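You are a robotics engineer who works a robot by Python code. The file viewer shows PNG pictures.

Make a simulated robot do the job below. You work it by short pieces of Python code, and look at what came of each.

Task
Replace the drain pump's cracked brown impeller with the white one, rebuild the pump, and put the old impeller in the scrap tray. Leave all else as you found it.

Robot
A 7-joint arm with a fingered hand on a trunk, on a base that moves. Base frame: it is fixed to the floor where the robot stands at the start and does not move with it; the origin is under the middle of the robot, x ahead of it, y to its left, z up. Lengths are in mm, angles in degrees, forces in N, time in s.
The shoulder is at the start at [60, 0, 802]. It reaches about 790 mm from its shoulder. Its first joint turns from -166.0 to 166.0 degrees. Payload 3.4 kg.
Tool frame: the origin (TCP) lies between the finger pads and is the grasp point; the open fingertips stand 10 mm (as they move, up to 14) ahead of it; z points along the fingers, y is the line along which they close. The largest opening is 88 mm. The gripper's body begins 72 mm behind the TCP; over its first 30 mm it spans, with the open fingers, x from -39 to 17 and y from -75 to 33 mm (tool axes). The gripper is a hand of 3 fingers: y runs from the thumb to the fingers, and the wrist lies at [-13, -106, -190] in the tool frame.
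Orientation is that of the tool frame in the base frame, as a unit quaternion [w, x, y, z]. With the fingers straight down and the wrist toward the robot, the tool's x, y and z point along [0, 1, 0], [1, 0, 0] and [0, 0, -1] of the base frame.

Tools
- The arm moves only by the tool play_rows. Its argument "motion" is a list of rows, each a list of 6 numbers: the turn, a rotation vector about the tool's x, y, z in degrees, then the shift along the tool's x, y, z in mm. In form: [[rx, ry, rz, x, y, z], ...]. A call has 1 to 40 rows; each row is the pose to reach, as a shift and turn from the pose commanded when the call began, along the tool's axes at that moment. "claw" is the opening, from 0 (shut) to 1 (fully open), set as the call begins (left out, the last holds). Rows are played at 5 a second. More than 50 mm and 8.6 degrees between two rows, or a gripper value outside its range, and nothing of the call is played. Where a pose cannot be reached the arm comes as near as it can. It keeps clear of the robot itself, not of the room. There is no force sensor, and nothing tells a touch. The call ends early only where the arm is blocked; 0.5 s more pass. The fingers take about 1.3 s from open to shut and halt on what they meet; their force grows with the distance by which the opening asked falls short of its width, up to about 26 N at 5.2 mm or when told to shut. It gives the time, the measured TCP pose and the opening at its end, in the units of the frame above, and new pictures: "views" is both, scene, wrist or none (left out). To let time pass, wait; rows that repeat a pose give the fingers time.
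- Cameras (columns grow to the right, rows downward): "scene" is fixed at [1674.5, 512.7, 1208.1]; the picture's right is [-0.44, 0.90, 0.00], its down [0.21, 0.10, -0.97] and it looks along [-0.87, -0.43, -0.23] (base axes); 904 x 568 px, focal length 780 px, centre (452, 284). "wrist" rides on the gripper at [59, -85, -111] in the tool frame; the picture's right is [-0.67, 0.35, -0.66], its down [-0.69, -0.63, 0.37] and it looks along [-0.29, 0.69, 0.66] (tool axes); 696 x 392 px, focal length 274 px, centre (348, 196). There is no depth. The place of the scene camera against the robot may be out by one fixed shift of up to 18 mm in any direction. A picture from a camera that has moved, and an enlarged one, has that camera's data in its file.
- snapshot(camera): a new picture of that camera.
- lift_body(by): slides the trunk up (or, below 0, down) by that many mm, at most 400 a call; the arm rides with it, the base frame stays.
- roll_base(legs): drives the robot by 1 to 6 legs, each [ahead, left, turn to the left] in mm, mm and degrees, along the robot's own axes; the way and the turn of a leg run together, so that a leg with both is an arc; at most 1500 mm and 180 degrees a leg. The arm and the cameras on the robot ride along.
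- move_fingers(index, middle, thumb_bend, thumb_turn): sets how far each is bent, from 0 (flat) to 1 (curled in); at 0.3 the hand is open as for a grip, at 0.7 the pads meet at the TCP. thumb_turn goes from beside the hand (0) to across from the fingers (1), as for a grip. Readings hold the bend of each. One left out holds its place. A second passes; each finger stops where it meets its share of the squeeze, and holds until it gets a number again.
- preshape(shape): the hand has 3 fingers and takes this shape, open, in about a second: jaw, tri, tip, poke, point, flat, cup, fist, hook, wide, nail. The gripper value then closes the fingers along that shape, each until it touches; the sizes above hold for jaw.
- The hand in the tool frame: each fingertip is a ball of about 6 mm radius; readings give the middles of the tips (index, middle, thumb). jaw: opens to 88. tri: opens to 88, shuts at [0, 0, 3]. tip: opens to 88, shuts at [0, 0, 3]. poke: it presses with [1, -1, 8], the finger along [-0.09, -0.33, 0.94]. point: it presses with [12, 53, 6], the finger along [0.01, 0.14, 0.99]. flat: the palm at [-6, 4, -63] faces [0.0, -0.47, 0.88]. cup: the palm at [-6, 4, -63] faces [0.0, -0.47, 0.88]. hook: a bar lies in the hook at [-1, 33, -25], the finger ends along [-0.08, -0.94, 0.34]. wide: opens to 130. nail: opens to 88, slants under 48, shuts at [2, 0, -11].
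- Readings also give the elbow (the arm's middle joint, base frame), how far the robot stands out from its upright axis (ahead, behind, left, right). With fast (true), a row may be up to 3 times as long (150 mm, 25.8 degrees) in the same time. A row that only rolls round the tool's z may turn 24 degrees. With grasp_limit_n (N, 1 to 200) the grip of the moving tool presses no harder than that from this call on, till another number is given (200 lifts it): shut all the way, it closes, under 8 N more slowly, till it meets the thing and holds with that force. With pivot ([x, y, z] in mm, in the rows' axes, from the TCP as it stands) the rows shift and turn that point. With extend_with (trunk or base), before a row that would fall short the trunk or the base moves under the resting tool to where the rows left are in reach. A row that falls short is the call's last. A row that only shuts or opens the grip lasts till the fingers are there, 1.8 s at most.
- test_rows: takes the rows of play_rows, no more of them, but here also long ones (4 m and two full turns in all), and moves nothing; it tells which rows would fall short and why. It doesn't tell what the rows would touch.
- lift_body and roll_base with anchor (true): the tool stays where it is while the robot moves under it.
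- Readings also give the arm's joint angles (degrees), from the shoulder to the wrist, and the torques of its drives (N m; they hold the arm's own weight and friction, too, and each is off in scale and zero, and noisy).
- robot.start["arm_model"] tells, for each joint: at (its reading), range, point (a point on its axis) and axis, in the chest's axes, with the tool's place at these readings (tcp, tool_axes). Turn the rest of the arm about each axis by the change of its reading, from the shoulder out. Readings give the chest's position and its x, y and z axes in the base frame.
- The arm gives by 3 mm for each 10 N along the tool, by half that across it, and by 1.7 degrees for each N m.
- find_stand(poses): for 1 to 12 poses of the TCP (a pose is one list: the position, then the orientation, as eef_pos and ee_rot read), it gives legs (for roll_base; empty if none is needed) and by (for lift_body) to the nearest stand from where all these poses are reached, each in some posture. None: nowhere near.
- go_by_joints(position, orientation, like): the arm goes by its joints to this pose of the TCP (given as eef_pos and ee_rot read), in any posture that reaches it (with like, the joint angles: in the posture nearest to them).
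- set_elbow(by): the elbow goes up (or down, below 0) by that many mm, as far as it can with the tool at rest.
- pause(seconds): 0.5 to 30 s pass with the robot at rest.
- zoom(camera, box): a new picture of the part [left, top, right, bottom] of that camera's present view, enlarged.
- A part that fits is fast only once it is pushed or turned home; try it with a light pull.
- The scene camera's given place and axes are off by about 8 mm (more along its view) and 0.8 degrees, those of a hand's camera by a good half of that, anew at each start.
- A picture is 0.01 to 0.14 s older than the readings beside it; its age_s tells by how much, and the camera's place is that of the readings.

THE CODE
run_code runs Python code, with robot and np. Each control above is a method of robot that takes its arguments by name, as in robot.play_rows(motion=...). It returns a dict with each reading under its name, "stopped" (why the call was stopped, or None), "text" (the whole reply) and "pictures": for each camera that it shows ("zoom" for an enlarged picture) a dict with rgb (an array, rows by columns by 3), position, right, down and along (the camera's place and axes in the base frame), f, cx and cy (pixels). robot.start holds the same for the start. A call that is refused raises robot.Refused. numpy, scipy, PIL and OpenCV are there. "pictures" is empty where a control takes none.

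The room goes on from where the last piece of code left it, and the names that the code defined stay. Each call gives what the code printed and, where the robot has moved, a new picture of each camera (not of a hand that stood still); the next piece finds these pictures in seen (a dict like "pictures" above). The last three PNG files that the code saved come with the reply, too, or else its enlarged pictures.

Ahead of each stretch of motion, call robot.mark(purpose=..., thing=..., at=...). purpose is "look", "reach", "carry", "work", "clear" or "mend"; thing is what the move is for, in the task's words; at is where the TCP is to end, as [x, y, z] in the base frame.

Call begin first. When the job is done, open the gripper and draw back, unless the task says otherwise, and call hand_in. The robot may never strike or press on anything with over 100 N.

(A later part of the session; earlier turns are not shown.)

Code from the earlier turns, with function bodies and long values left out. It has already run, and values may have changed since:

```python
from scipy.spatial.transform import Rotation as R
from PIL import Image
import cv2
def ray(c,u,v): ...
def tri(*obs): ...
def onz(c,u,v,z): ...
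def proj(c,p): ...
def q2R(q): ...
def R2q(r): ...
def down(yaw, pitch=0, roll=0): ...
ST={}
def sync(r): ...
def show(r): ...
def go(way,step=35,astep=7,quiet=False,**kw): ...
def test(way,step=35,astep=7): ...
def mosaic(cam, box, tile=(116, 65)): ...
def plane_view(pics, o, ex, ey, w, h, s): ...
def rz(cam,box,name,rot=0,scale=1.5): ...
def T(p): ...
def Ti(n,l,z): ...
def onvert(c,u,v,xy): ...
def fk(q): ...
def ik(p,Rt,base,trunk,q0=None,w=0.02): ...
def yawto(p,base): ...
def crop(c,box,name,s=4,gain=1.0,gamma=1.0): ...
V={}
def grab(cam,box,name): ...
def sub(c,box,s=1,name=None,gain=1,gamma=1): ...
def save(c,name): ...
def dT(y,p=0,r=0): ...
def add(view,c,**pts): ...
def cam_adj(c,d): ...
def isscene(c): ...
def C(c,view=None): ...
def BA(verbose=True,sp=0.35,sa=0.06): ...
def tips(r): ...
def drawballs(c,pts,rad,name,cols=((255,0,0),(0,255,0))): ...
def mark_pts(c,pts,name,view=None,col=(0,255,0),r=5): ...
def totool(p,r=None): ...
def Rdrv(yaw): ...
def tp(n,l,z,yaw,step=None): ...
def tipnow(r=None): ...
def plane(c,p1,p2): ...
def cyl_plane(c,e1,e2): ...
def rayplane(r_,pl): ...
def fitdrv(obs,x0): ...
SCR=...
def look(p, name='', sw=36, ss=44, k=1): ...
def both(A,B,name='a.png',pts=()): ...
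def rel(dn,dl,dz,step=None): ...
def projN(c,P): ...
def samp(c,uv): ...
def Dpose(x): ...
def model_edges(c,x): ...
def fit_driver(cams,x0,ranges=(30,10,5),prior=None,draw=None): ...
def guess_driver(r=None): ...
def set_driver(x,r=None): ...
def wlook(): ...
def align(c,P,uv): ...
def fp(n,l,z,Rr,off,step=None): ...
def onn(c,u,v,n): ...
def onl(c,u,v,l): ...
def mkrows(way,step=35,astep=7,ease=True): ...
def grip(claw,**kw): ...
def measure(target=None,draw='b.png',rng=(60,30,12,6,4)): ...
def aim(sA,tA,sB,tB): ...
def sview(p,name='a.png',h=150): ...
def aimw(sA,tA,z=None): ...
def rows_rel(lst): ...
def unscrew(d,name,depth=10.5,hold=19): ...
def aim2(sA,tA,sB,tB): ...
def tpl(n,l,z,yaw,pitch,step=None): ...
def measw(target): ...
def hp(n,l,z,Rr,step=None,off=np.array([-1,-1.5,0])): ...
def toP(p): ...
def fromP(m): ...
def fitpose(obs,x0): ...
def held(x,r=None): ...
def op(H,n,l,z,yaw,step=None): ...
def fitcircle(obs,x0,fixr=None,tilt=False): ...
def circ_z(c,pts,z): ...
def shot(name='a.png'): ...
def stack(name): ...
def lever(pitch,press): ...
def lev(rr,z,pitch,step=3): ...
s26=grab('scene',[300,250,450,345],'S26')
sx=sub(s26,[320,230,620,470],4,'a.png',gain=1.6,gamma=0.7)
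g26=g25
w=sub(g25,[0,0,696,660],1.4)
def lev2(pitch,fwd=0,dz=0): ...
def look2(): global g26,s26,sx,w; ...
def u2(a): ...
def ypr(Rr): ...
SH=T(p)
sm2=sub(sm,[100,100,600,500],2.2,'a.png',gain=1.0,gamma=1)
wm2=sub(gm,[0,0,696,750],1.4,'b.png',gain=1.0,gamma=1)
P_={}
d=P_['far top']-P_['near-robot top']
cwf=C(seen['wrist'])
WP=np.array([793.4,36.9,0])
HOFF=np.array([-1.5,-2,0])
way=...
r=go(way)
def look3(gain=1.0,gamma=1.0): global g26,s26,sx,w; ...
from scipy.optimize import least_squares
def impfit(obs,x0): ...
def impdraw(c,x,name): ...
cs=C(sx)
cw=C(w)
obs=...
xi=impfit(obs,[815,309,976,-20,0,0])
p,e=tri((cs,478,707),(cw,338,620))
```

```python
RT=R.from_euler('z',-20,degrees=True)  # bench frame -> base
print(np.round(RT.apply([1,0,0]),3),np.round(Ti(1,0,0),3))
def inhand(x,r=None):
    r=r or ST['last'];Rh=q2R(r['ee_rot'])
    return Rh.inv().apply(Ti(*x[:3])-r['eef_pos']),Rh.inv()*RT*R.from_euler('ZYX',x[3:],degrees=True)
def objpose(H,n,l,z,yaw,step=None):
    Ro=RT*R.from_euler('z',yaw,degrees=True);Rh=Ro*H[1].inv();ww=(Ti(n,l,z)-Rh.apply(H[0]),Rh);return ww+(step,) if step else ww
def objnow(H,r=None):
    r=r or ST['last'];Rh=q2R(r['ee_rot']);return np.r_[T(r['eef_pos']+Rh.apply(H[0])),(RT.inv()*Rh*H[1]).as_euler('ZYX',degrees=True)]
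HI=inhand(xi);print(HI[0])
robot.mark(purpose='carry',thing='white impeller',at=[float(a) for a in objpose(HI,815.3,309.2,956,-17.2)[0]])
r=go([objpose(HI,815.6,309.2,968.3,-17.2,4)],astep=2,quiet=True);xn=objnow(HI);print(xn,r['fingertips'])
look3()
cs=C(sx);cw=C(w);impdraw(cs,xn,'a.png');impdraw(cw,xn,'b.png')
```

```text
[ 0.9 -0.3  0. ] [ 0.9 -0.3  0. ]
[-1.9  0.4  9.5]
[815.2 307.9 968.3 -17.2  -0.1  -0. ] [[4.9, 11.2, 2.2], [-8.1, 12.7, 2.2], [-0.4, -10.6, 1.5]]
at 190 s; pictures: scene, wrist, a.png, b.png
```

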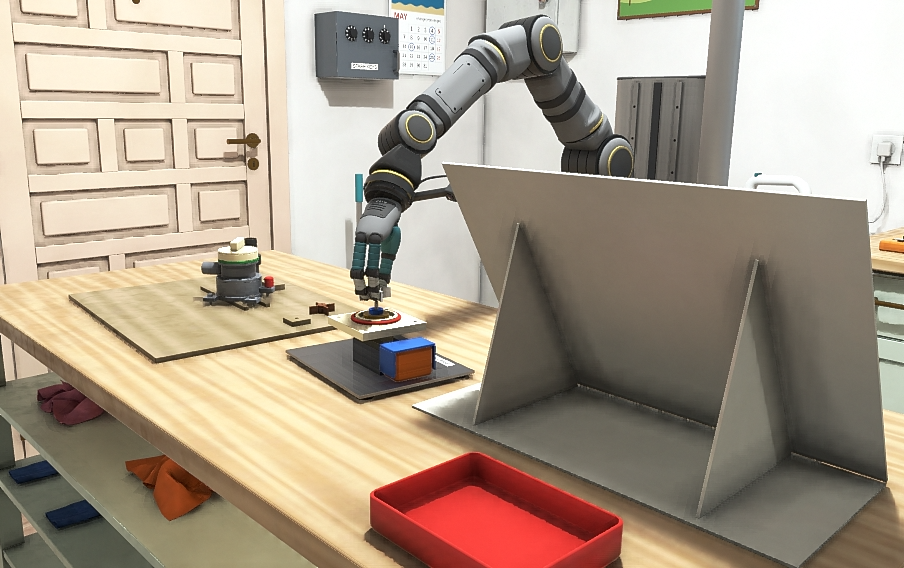

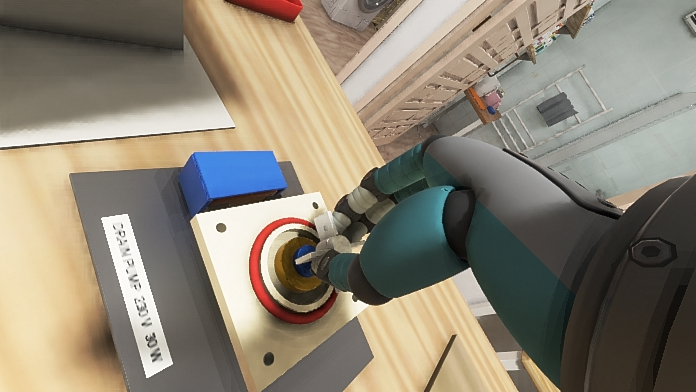

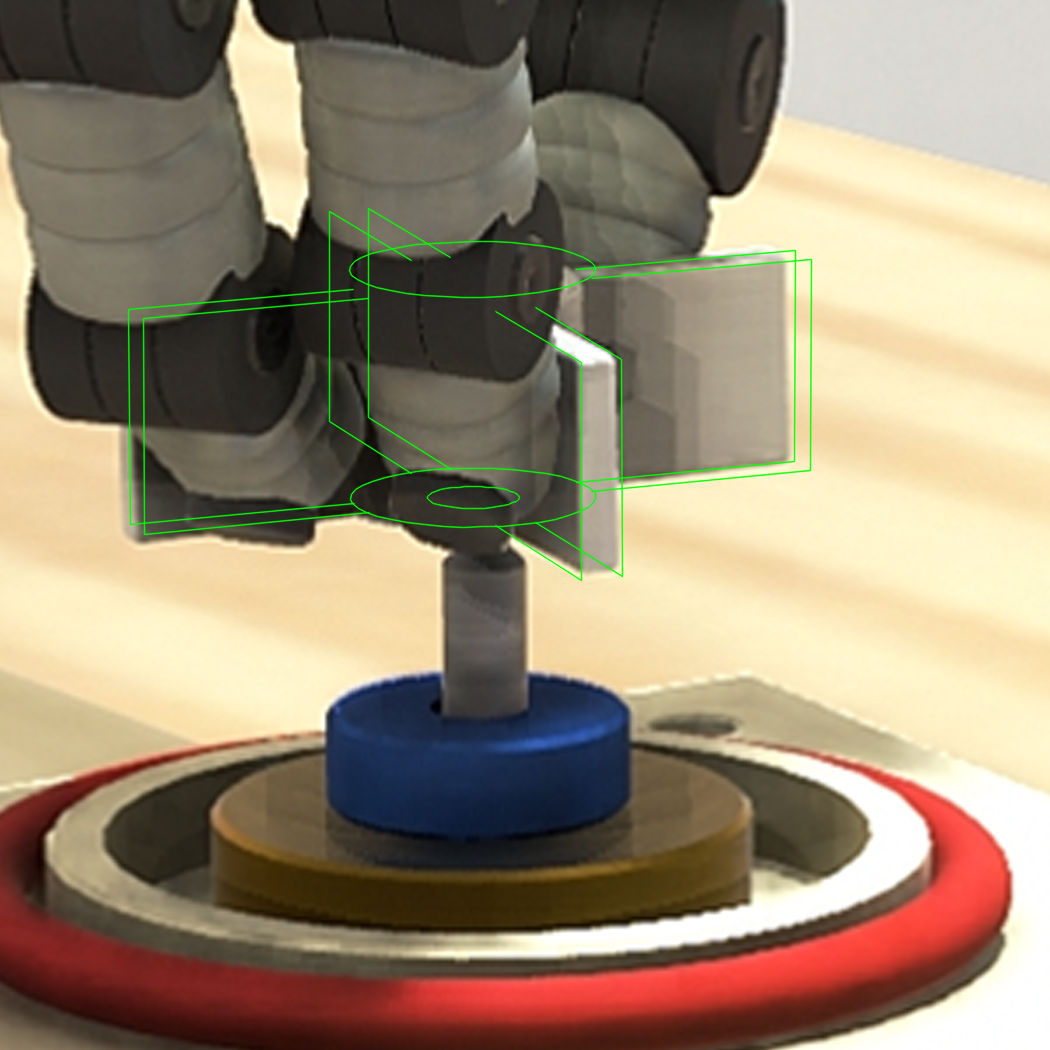

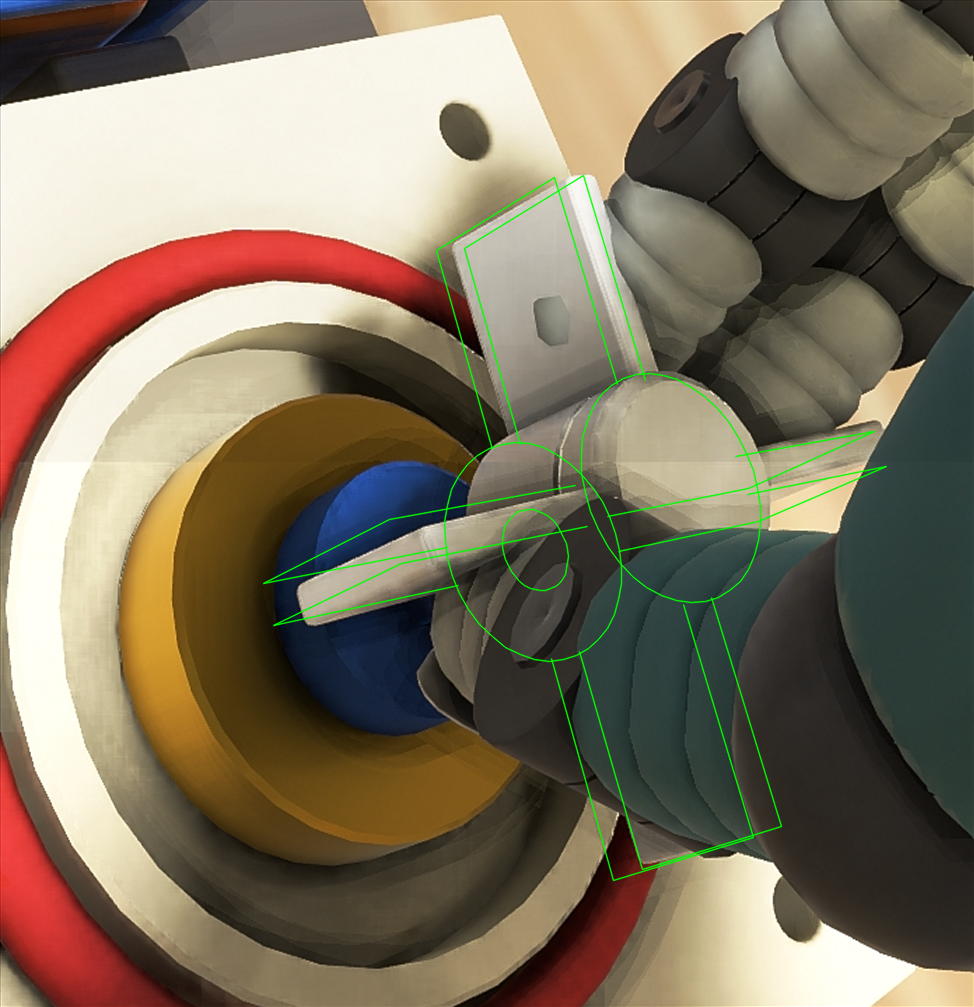

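```python
obs=[(cs,(-21,1.25,0),(793,462)),(cs,(-21,1.25,13),(787,252)),(cs,(0,21,13),(597,362)),(cs,(0,21,0),(600,575)),(cs,(21,0,0),(134,540)),
     (cw,(-21,0,13),(428,546)),(cw,(-21,0,0),(304,606)),(cw,(0,21,13),(580,175)),(cw,(-1.25,21,0),(452,245)),(cw,(0,0,13.9),(680,476)),(cw,(21,1.25,13),(880,421))]
xi=impfit(obs,xn)
impdraw(cs,xi,'a.png');impdraw(cw,xi,'b.png')
a=np.linspace(0,2*np.pi,9)
print([ (k,np.round(proj(cw,Ti(*v[:2],942)))) for k,v in SCR.items()])
print(T(onz(cw,464,131,942)),SCR['BL'])
p,e=tri((cs,481,812),(cw,372,618));print('bearing',T(p),e)
```

```text
x [816.3 307.8 968.4 -15.2   1.2   0.5] res [-0.2 -0.1 -0.1 -0.2 -0.3 -0.3 -0.2 -0.1 -0.5  0.  -0.2 -0.1 -0.8  0.
 -0.1 -0.2 -0.7  0.   0.6  0.2 -0.1 -0.2]
[('FL', array([-335.,  296.])), ('FR', array([  65., 1395.])), ('BL', array([461., 113.])), ('BR', array([792., 880.]))]
[854.3 338.1 942. ] [855.  339.7 952. ]
bearing [815.4 308.4 949.3] [0.3, 0.3]
at 190 s; pictures: a.png, b.png
```

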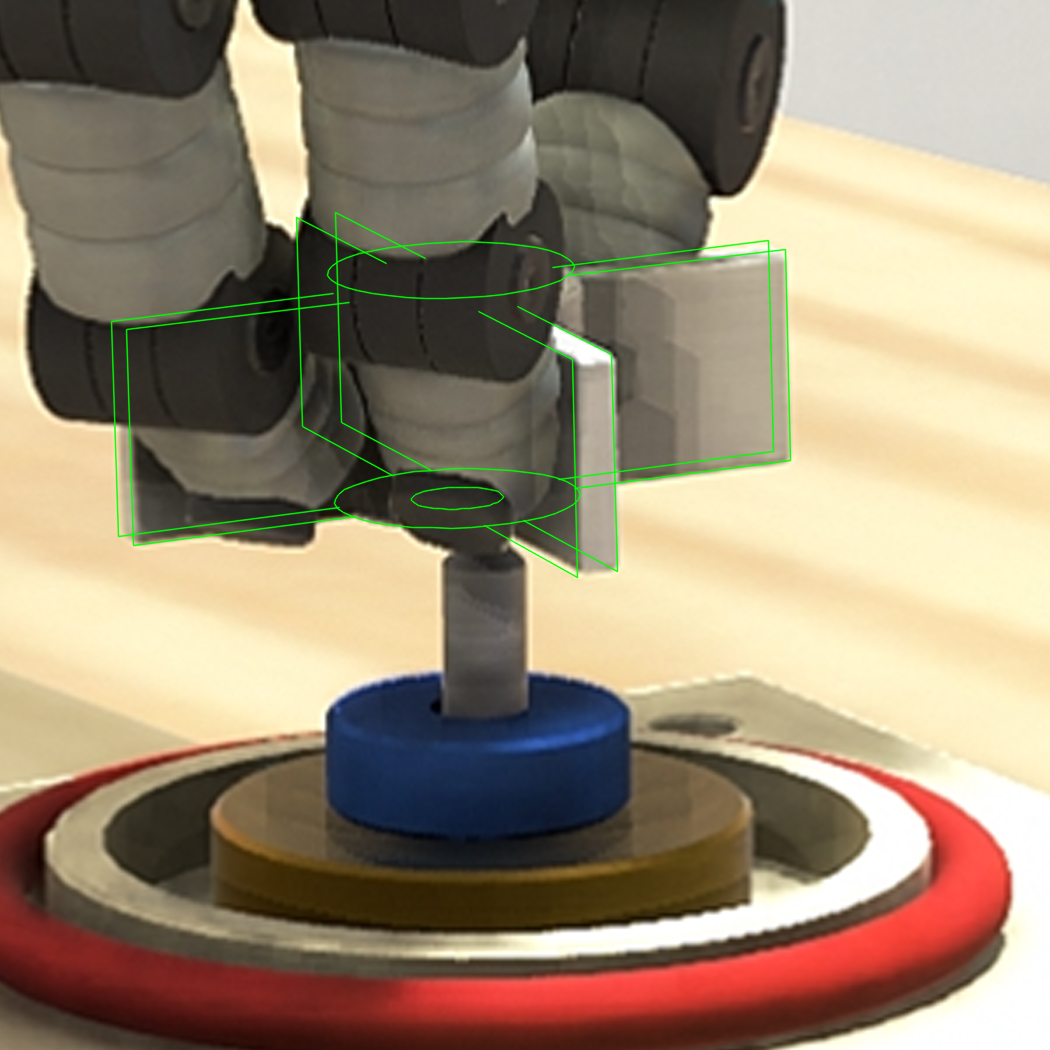

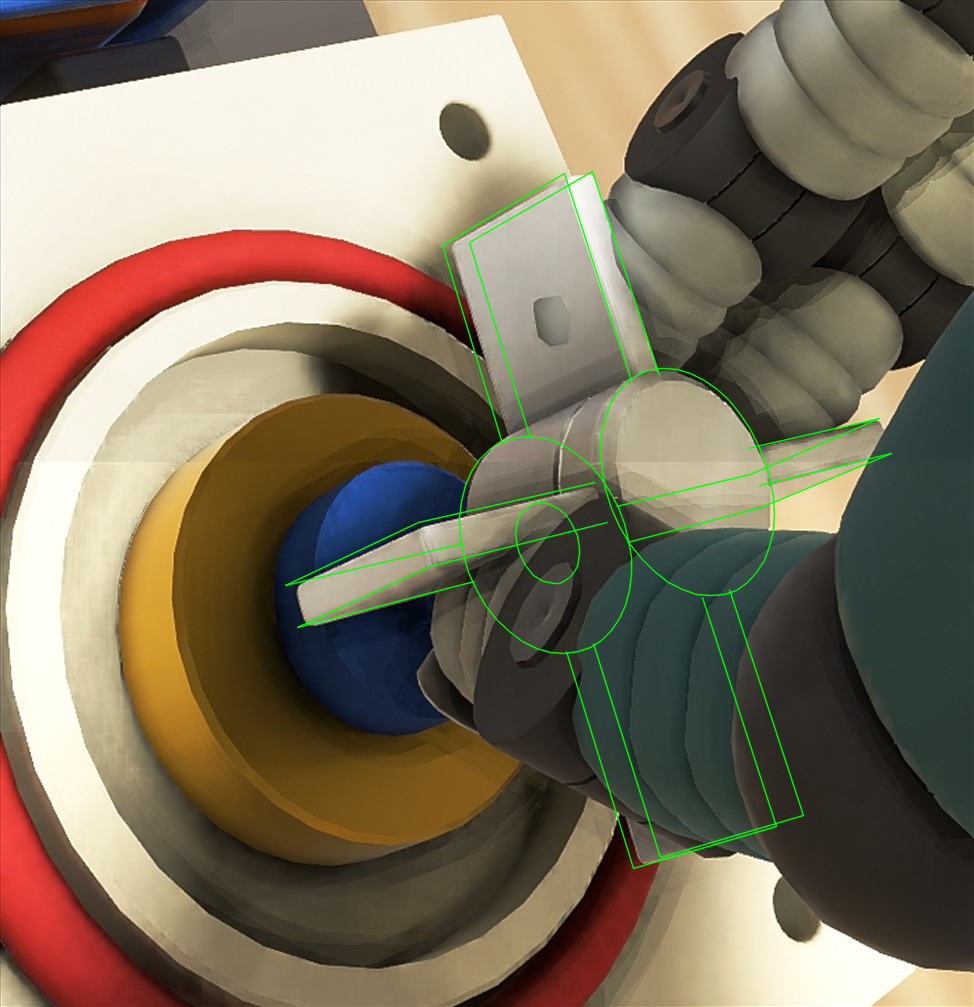

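```python
HI=inhand(xi)
print(ST['last']['joint torques'])
r=rows_rel([(-1.2,.8,-1),(-1.2,.8,-3),(-1.2,.8,-5.5),(-1.2,.8,-8),(-1.2,.8,-10)])
xn=objnow(HI);print(xn)
look3()
cs=C(sx);cw=C(w);impdraw(cs,xn,'a.png');impdraw(cw,xn,'b.png')
```

```text
[0.0, -11.64, 1.31, -5.48, 0.19, -0.47, 0.0]
t 192.0 tip [820.  315.1 786.1] err [ 0.1  0.2 -1.2] [0.21, -11.75, 1.53, -5.85, 0.12, -0.43, 0.01] [[4.9, 11.2, 2.2], [-8.1, 12.7, 2.2], [-0.4, -10.6, 1.5]]
[815.6 310.1 957.2 -15.2   1.4   0.4]
at 192 s; pictures: scene, wrist, a.png, b.png
```

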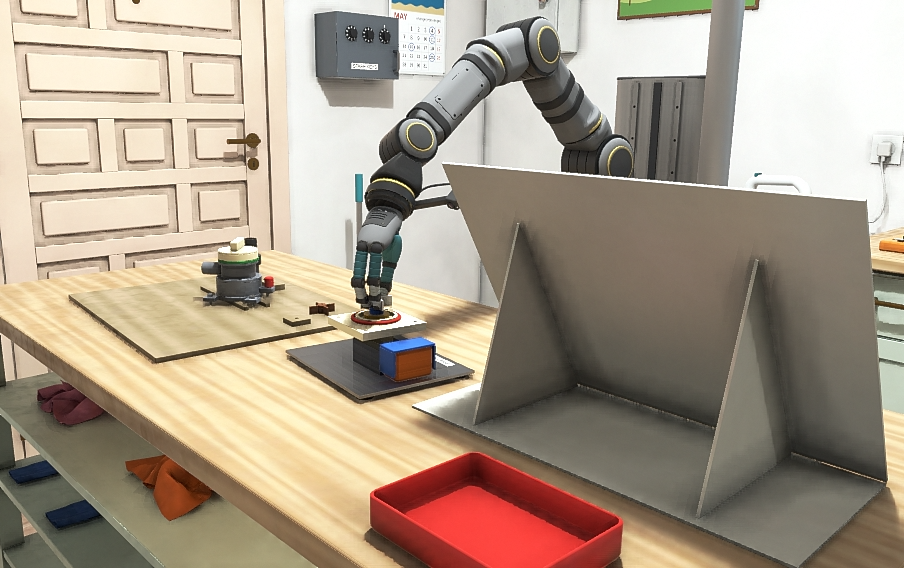

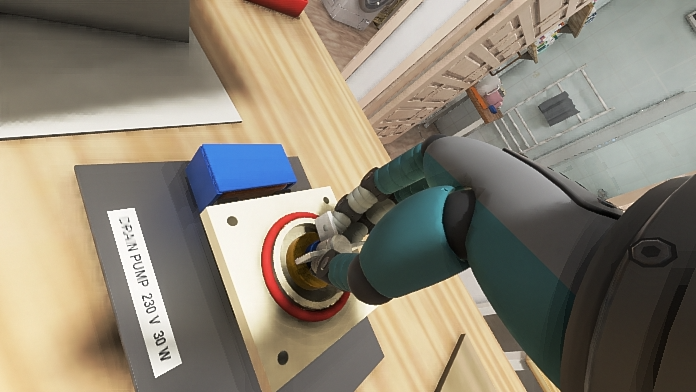

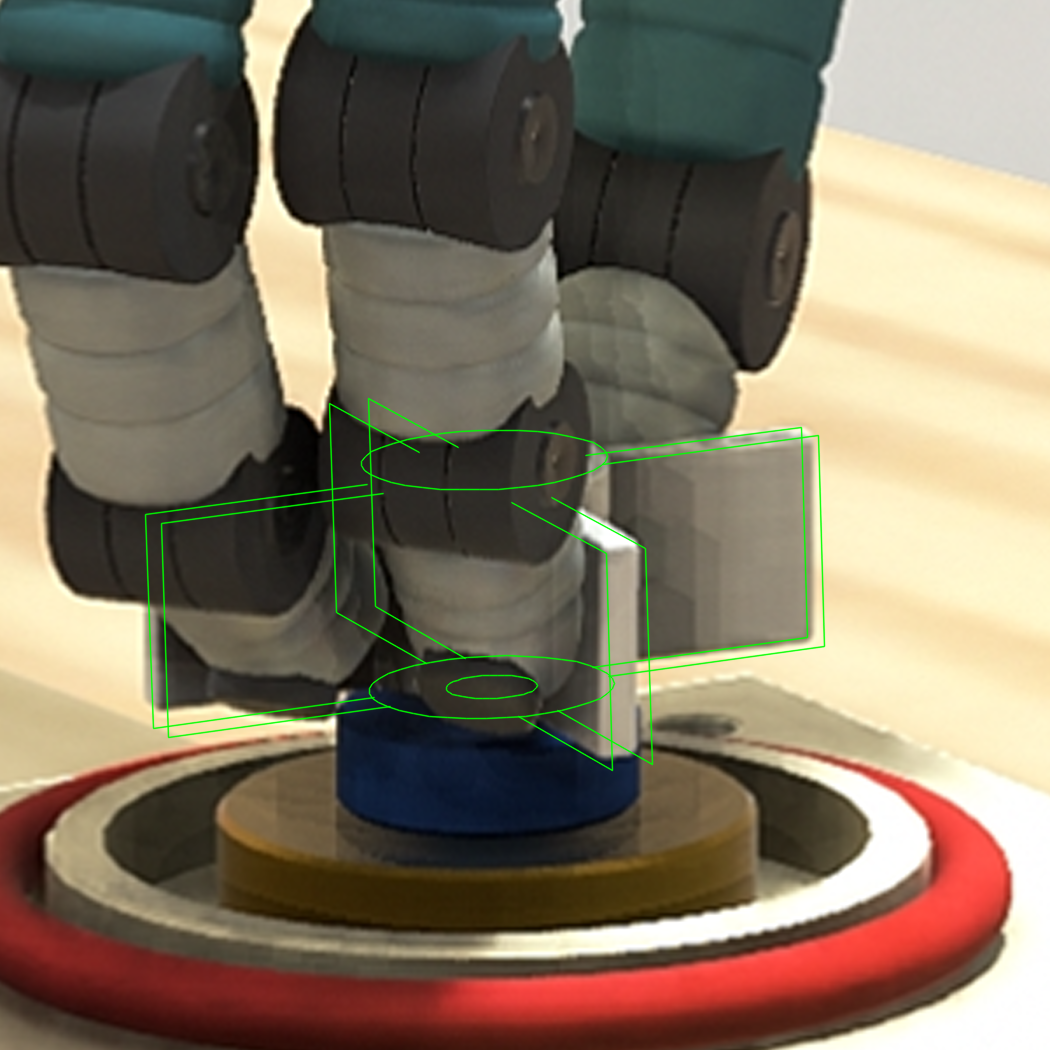

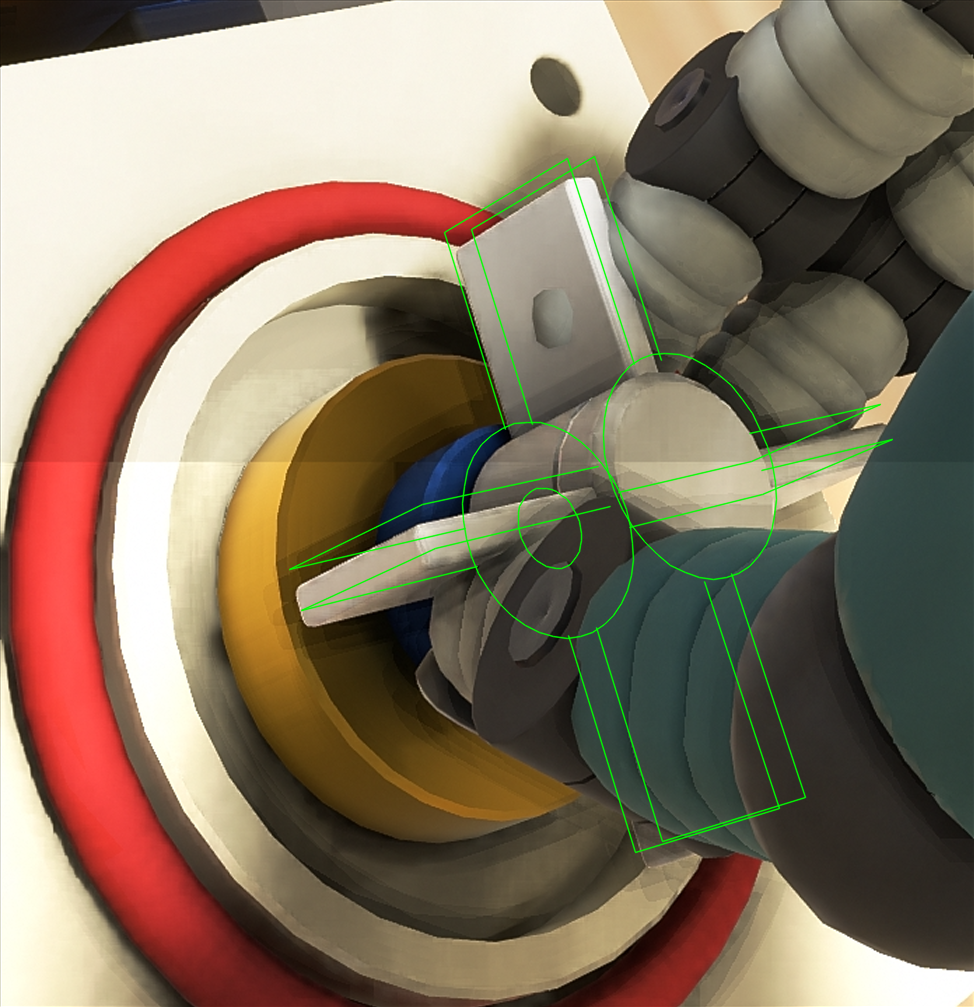

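```python
robot.mark(purpose='work',thing='white impeller',at=[float(a) for a in ST['p']-[0,0,2]])
pfree=ST['p'].copy()
r=rows_rel([(0,0,-2.5),(0,0,-5),(0,0,-8),(0,0,-11),(0,0,-12)])
xn=objnow(HI);print(xn)
look3()
cs=C(sx);cw=C(w);xr=np.array([815.3,309.2,956,-15.2,0,0]);impdraw(cs,xr,'a.png');impdraw(cw,xr,'b.png')
```

```text
t 193.3 tip [822.2 315.  782.9] err [ 0.9 -0.5  7.5] [-0.43, -2.75, -0.43, 0.48, -0.54, 1.02, -0.02] [[4.9, 11.2, 2.2], [-7.8, 13.1, 2.2], [-0.4, -10.6, 1.5]]
[816.5 309.5 953.9 -15.3   1.    0.7]
at 193 s; pictures: scene, wrist, a.png, b.png
```

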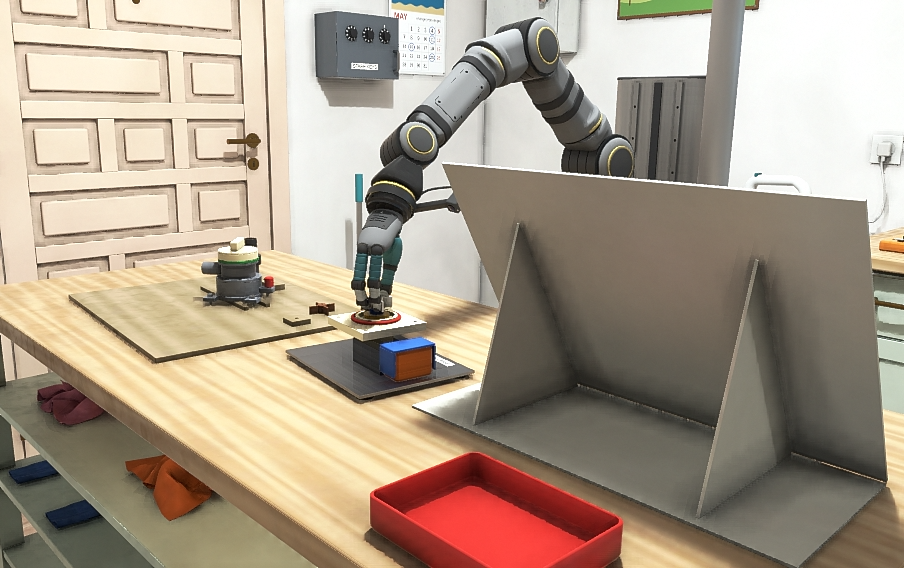

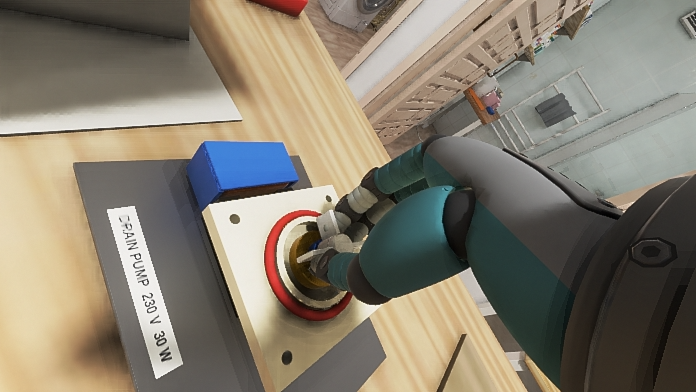

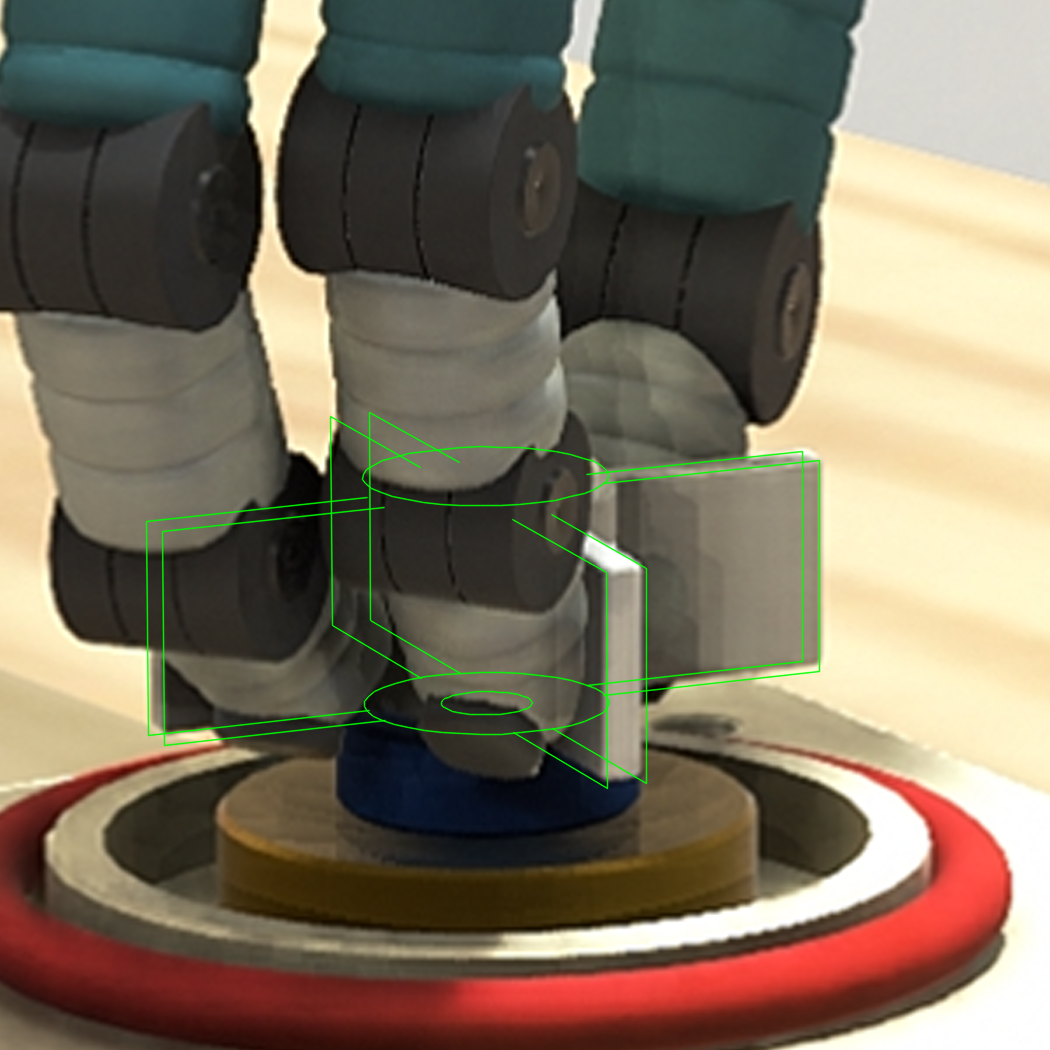

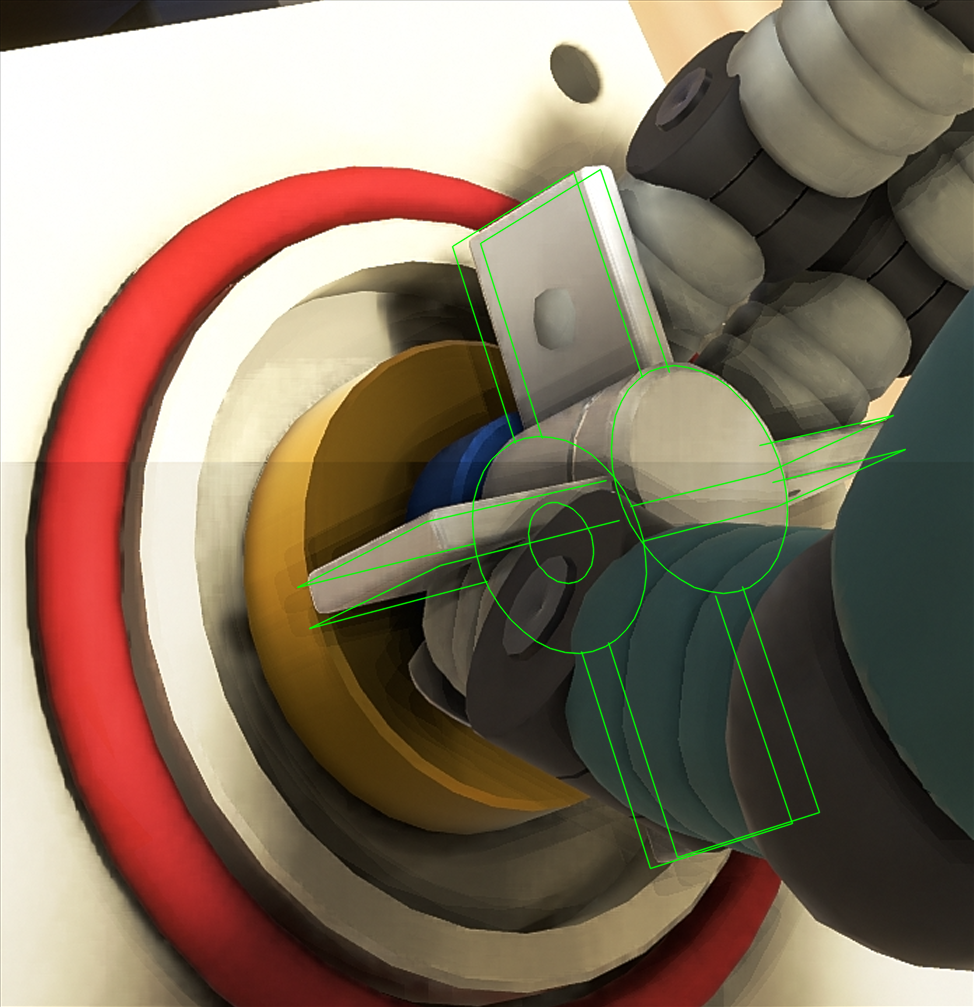

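```python
r=rows_rel([(0,0,4),(0,0,8),(0,0,11),(0,0,13.5),(0,0,15.5)])
xn=objnow(HI);print(xn)
look3(1.5,.75)
```

```text
t 195.4 tip [820.8 314.3 790.1] err [ 1.  -0.7 -0.7] [0.12, -12.88, 1.71, -5.88, 0.19, -0.56, 0.02] [[4.9, 11.2, 2.2], [-7.8, 13.1, 2.2], [1.4, -11.2, 1.5]]
[816.5 309.2 961.2 -15.    1.4   0.4]
at 196 s; pictures: scene, wrist, a.png, b.png
```

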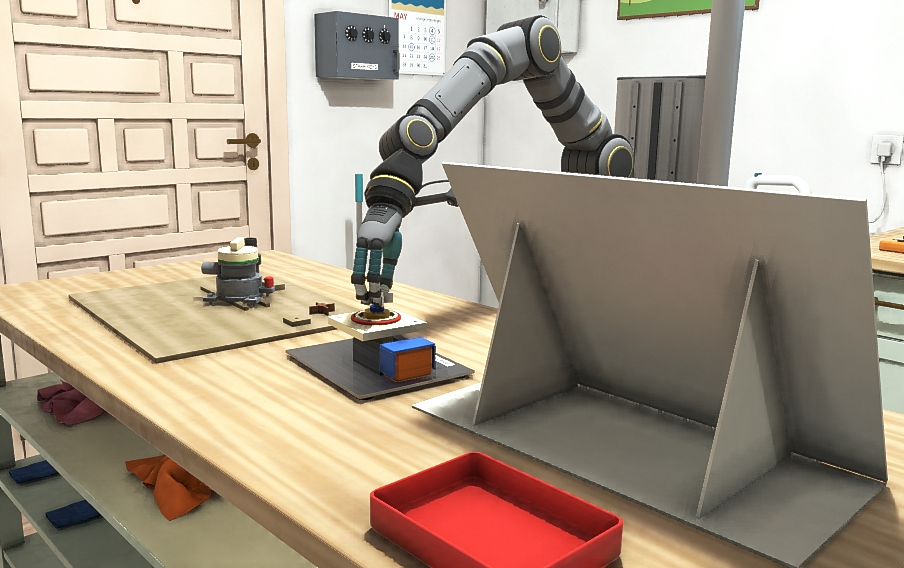

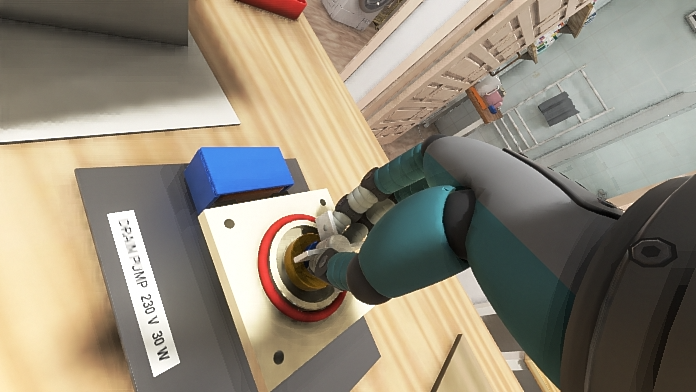

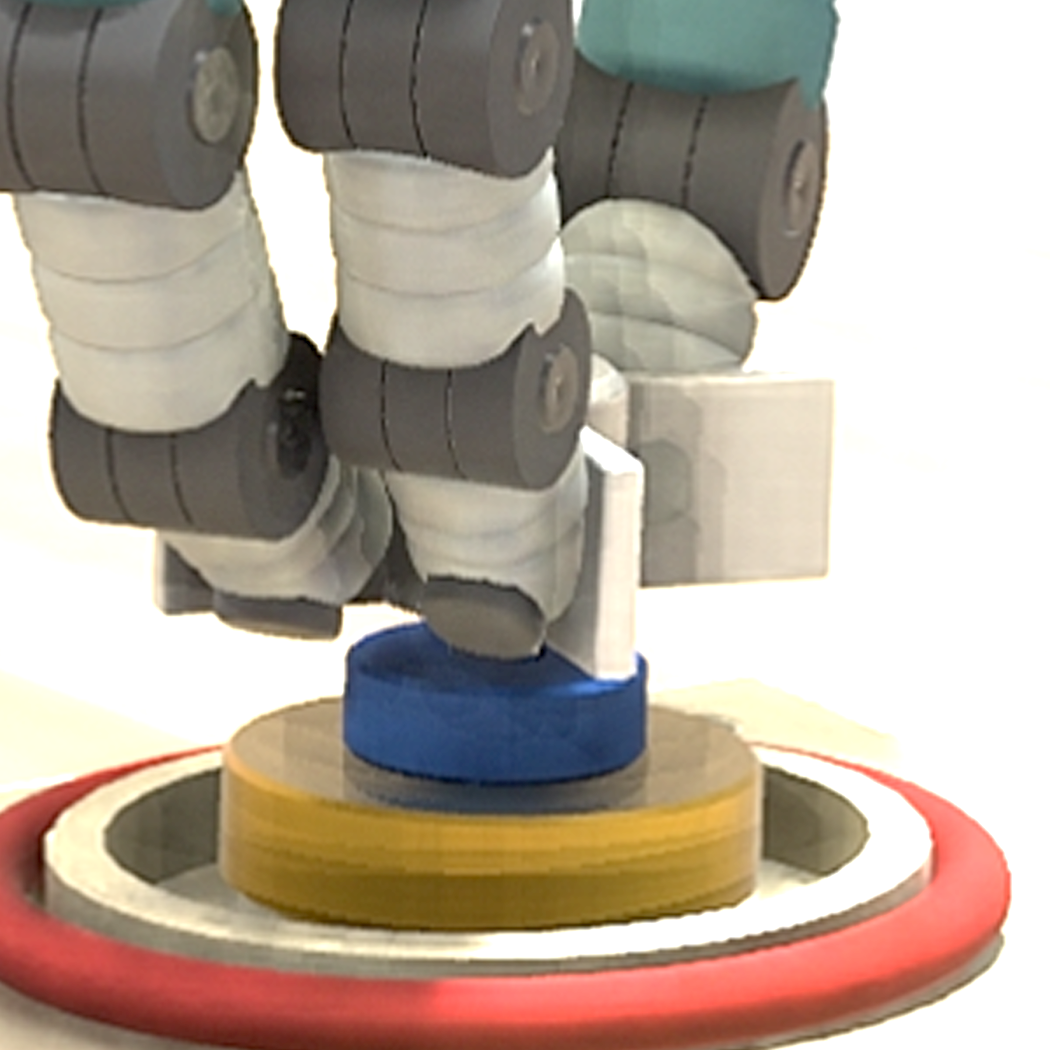

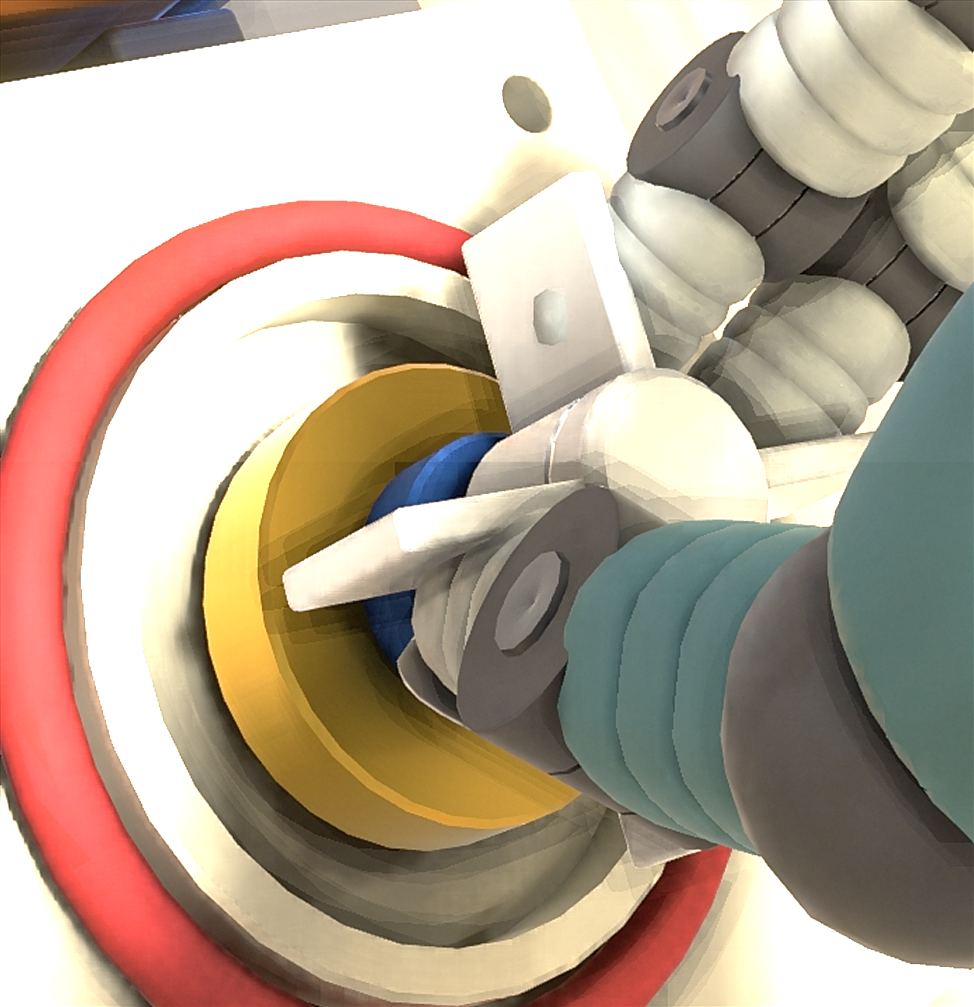

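```python
r=rows_rel([(-.4,0,-3),(-.6,0,-6),(-.6,0,-9),(-.6,0,-12),(-.6,0,-7)])
print(objnow(HI))
robot.mark(purpose='clear',thing='white impeller',at=[float(a) for a in ST['p']+[0,0,40]])
r=grip(0.42)
r=go([rel(0,0,20,15),rel(-3,-8,45,25)],quiet=True)
s27=grab('scene',[300,250,450,345],'S27');A=sub(s27,[320,250,620,450],3.5,gain=1.3,gamma=.8)
B=sub(V['S22'],[320,250,620,450],3.5,gain=1.3,gamma=.8) 
print(V['S22']['cx'],V['S22']['cy'],s27['cx'],s27['cy'],V['S21']['cx'],V['S21']['cy'])
dx=V['S21']['cx']-s27['cx'];dy=V['S21']['cy']-s27['cy']
B=sub(V['S21'],[320+dx,250+dy,620+dx,450+dy],3.5,gain=1.3,gamma=.8)
Image.fromarray(np.vstack([A['rgb'],B['rgb']])).save('a.png')
g27=grab('wrist',[225,200,341,330],'W27');w=sub(g27,[0,0,696,780],1.3,'b.png')
```

```text
t 196.9 tip [820.1 315.3 784.2] err [ 0.6 -0.3  0.4] [-0.27, -10.54, 0.64, -5.23, -0.16, -0.28, 0.0] [[4.9, 11.2, 2.2], [-8.5, 12.4, 1.6], [1.4, -11.2, 1.5]]
[815.5 309.7 955.3 -15.1   1.4   0.6]
grip 36.2 [0.53, 0.53, 0.52, 1.0] [[4.7, 25.1, 4.2], [-9.3, 24.0, 3.1], [-0.5, -25.1, 1.4]] None
912.0 204.0 912.0 204.0 1752.0 504.0
at 200 s; pictures: scene, wrist, a.png, b.png
```

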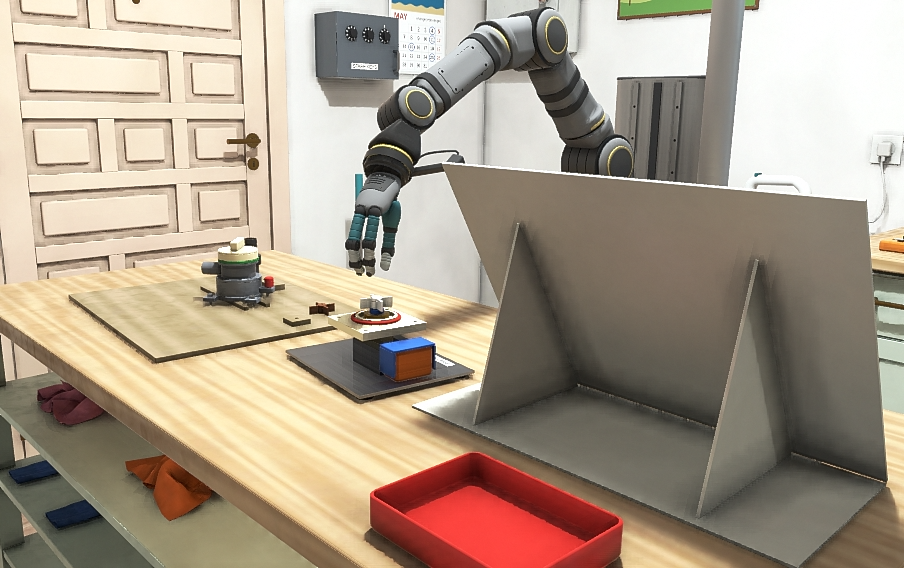

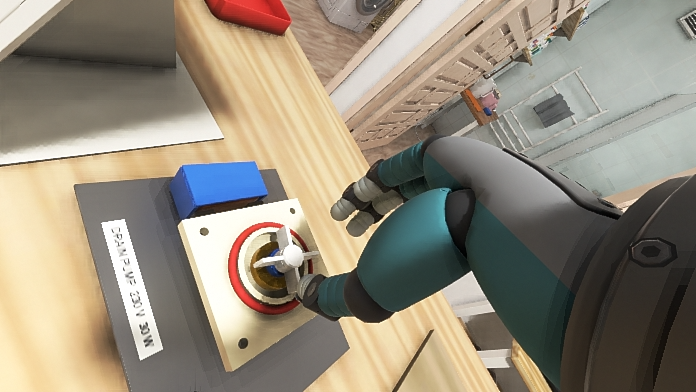

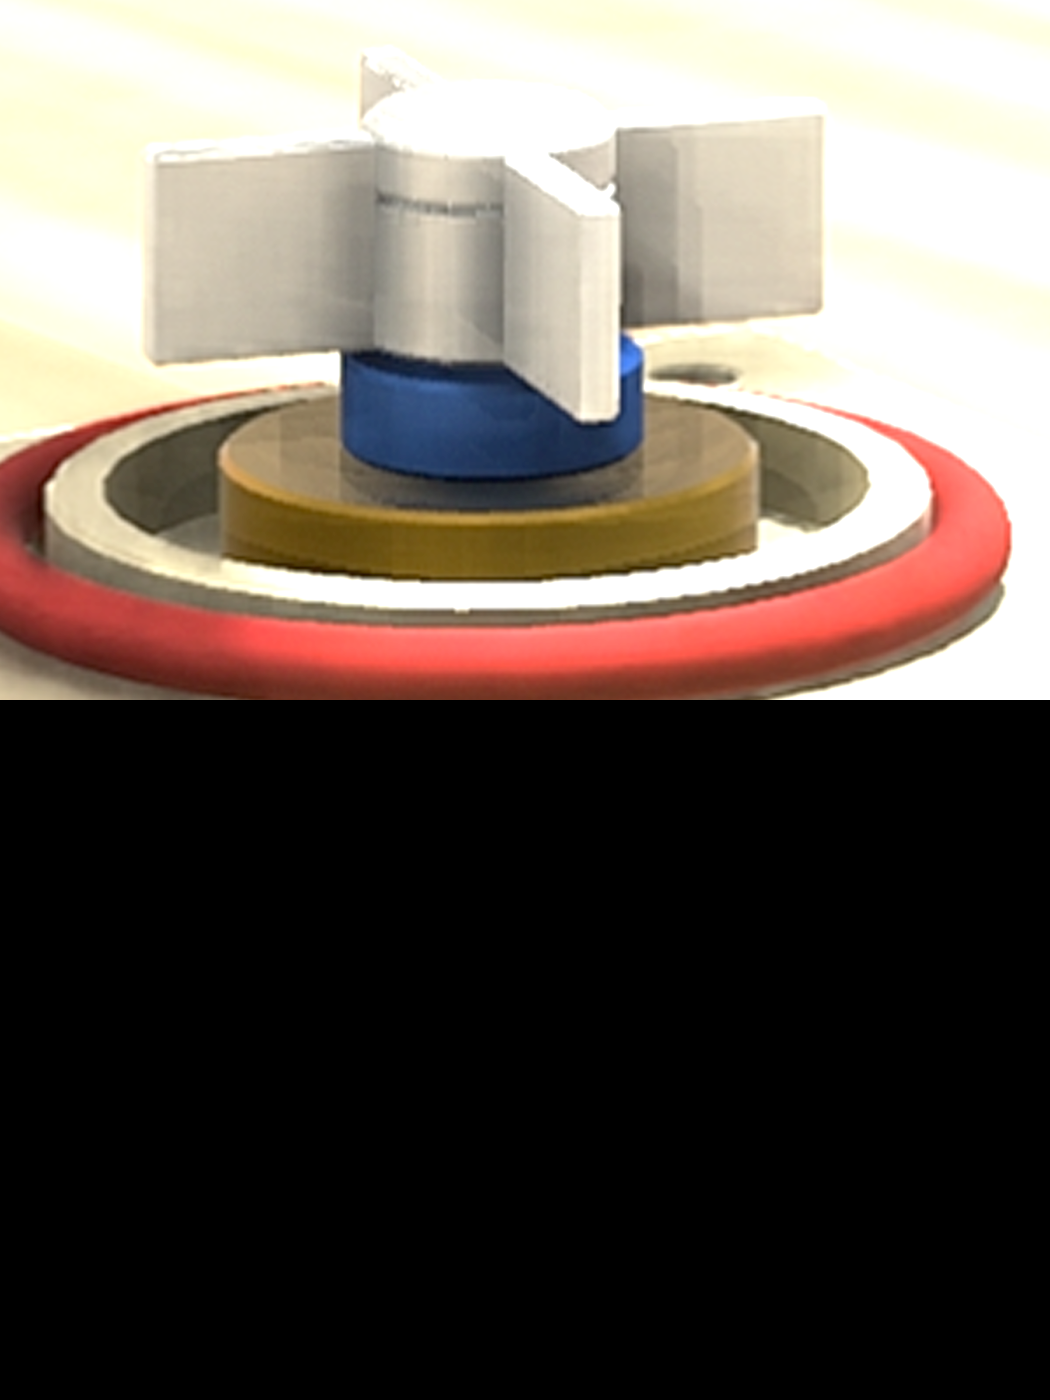

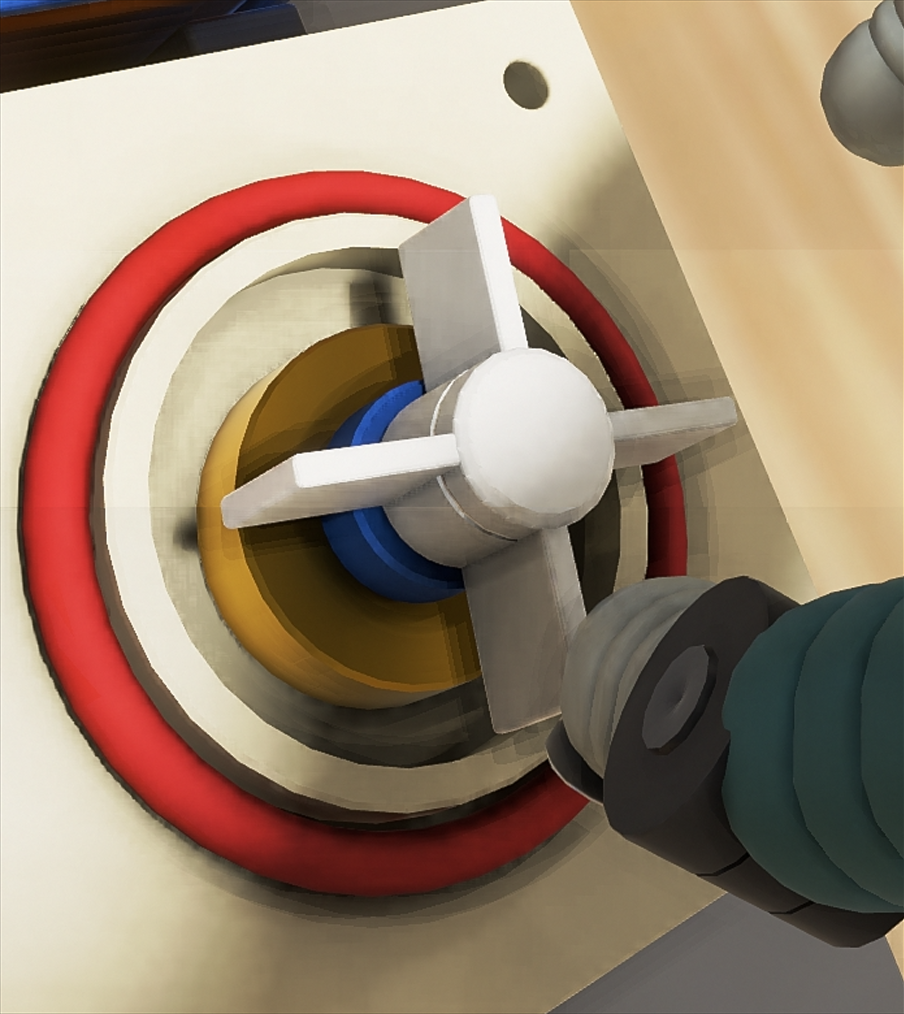

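```python
ims=[]
for k in ['S27','S22','S20']:
    dx=V[k]['cx']-s27['cx'];dy=V[k]['cy']-s27['cy']
    B=sub(V[k],[340+dx,260+dy,580+dx,430+dy],3.2,gain=1.2,gamma=.8);im=B['rgb'].copy()
    for y in range(0,im.shape[0],40): im[y,::6]=(0,160,0)
    ims.append(im)
Image.fromarray(np.hstack(ims[:2])).save('a.png');Image.fromarray(np.hstack([ims[0],ims[2]])).save('b.png')
```

```text
at 200 s; pictures: a.png, b.png
```

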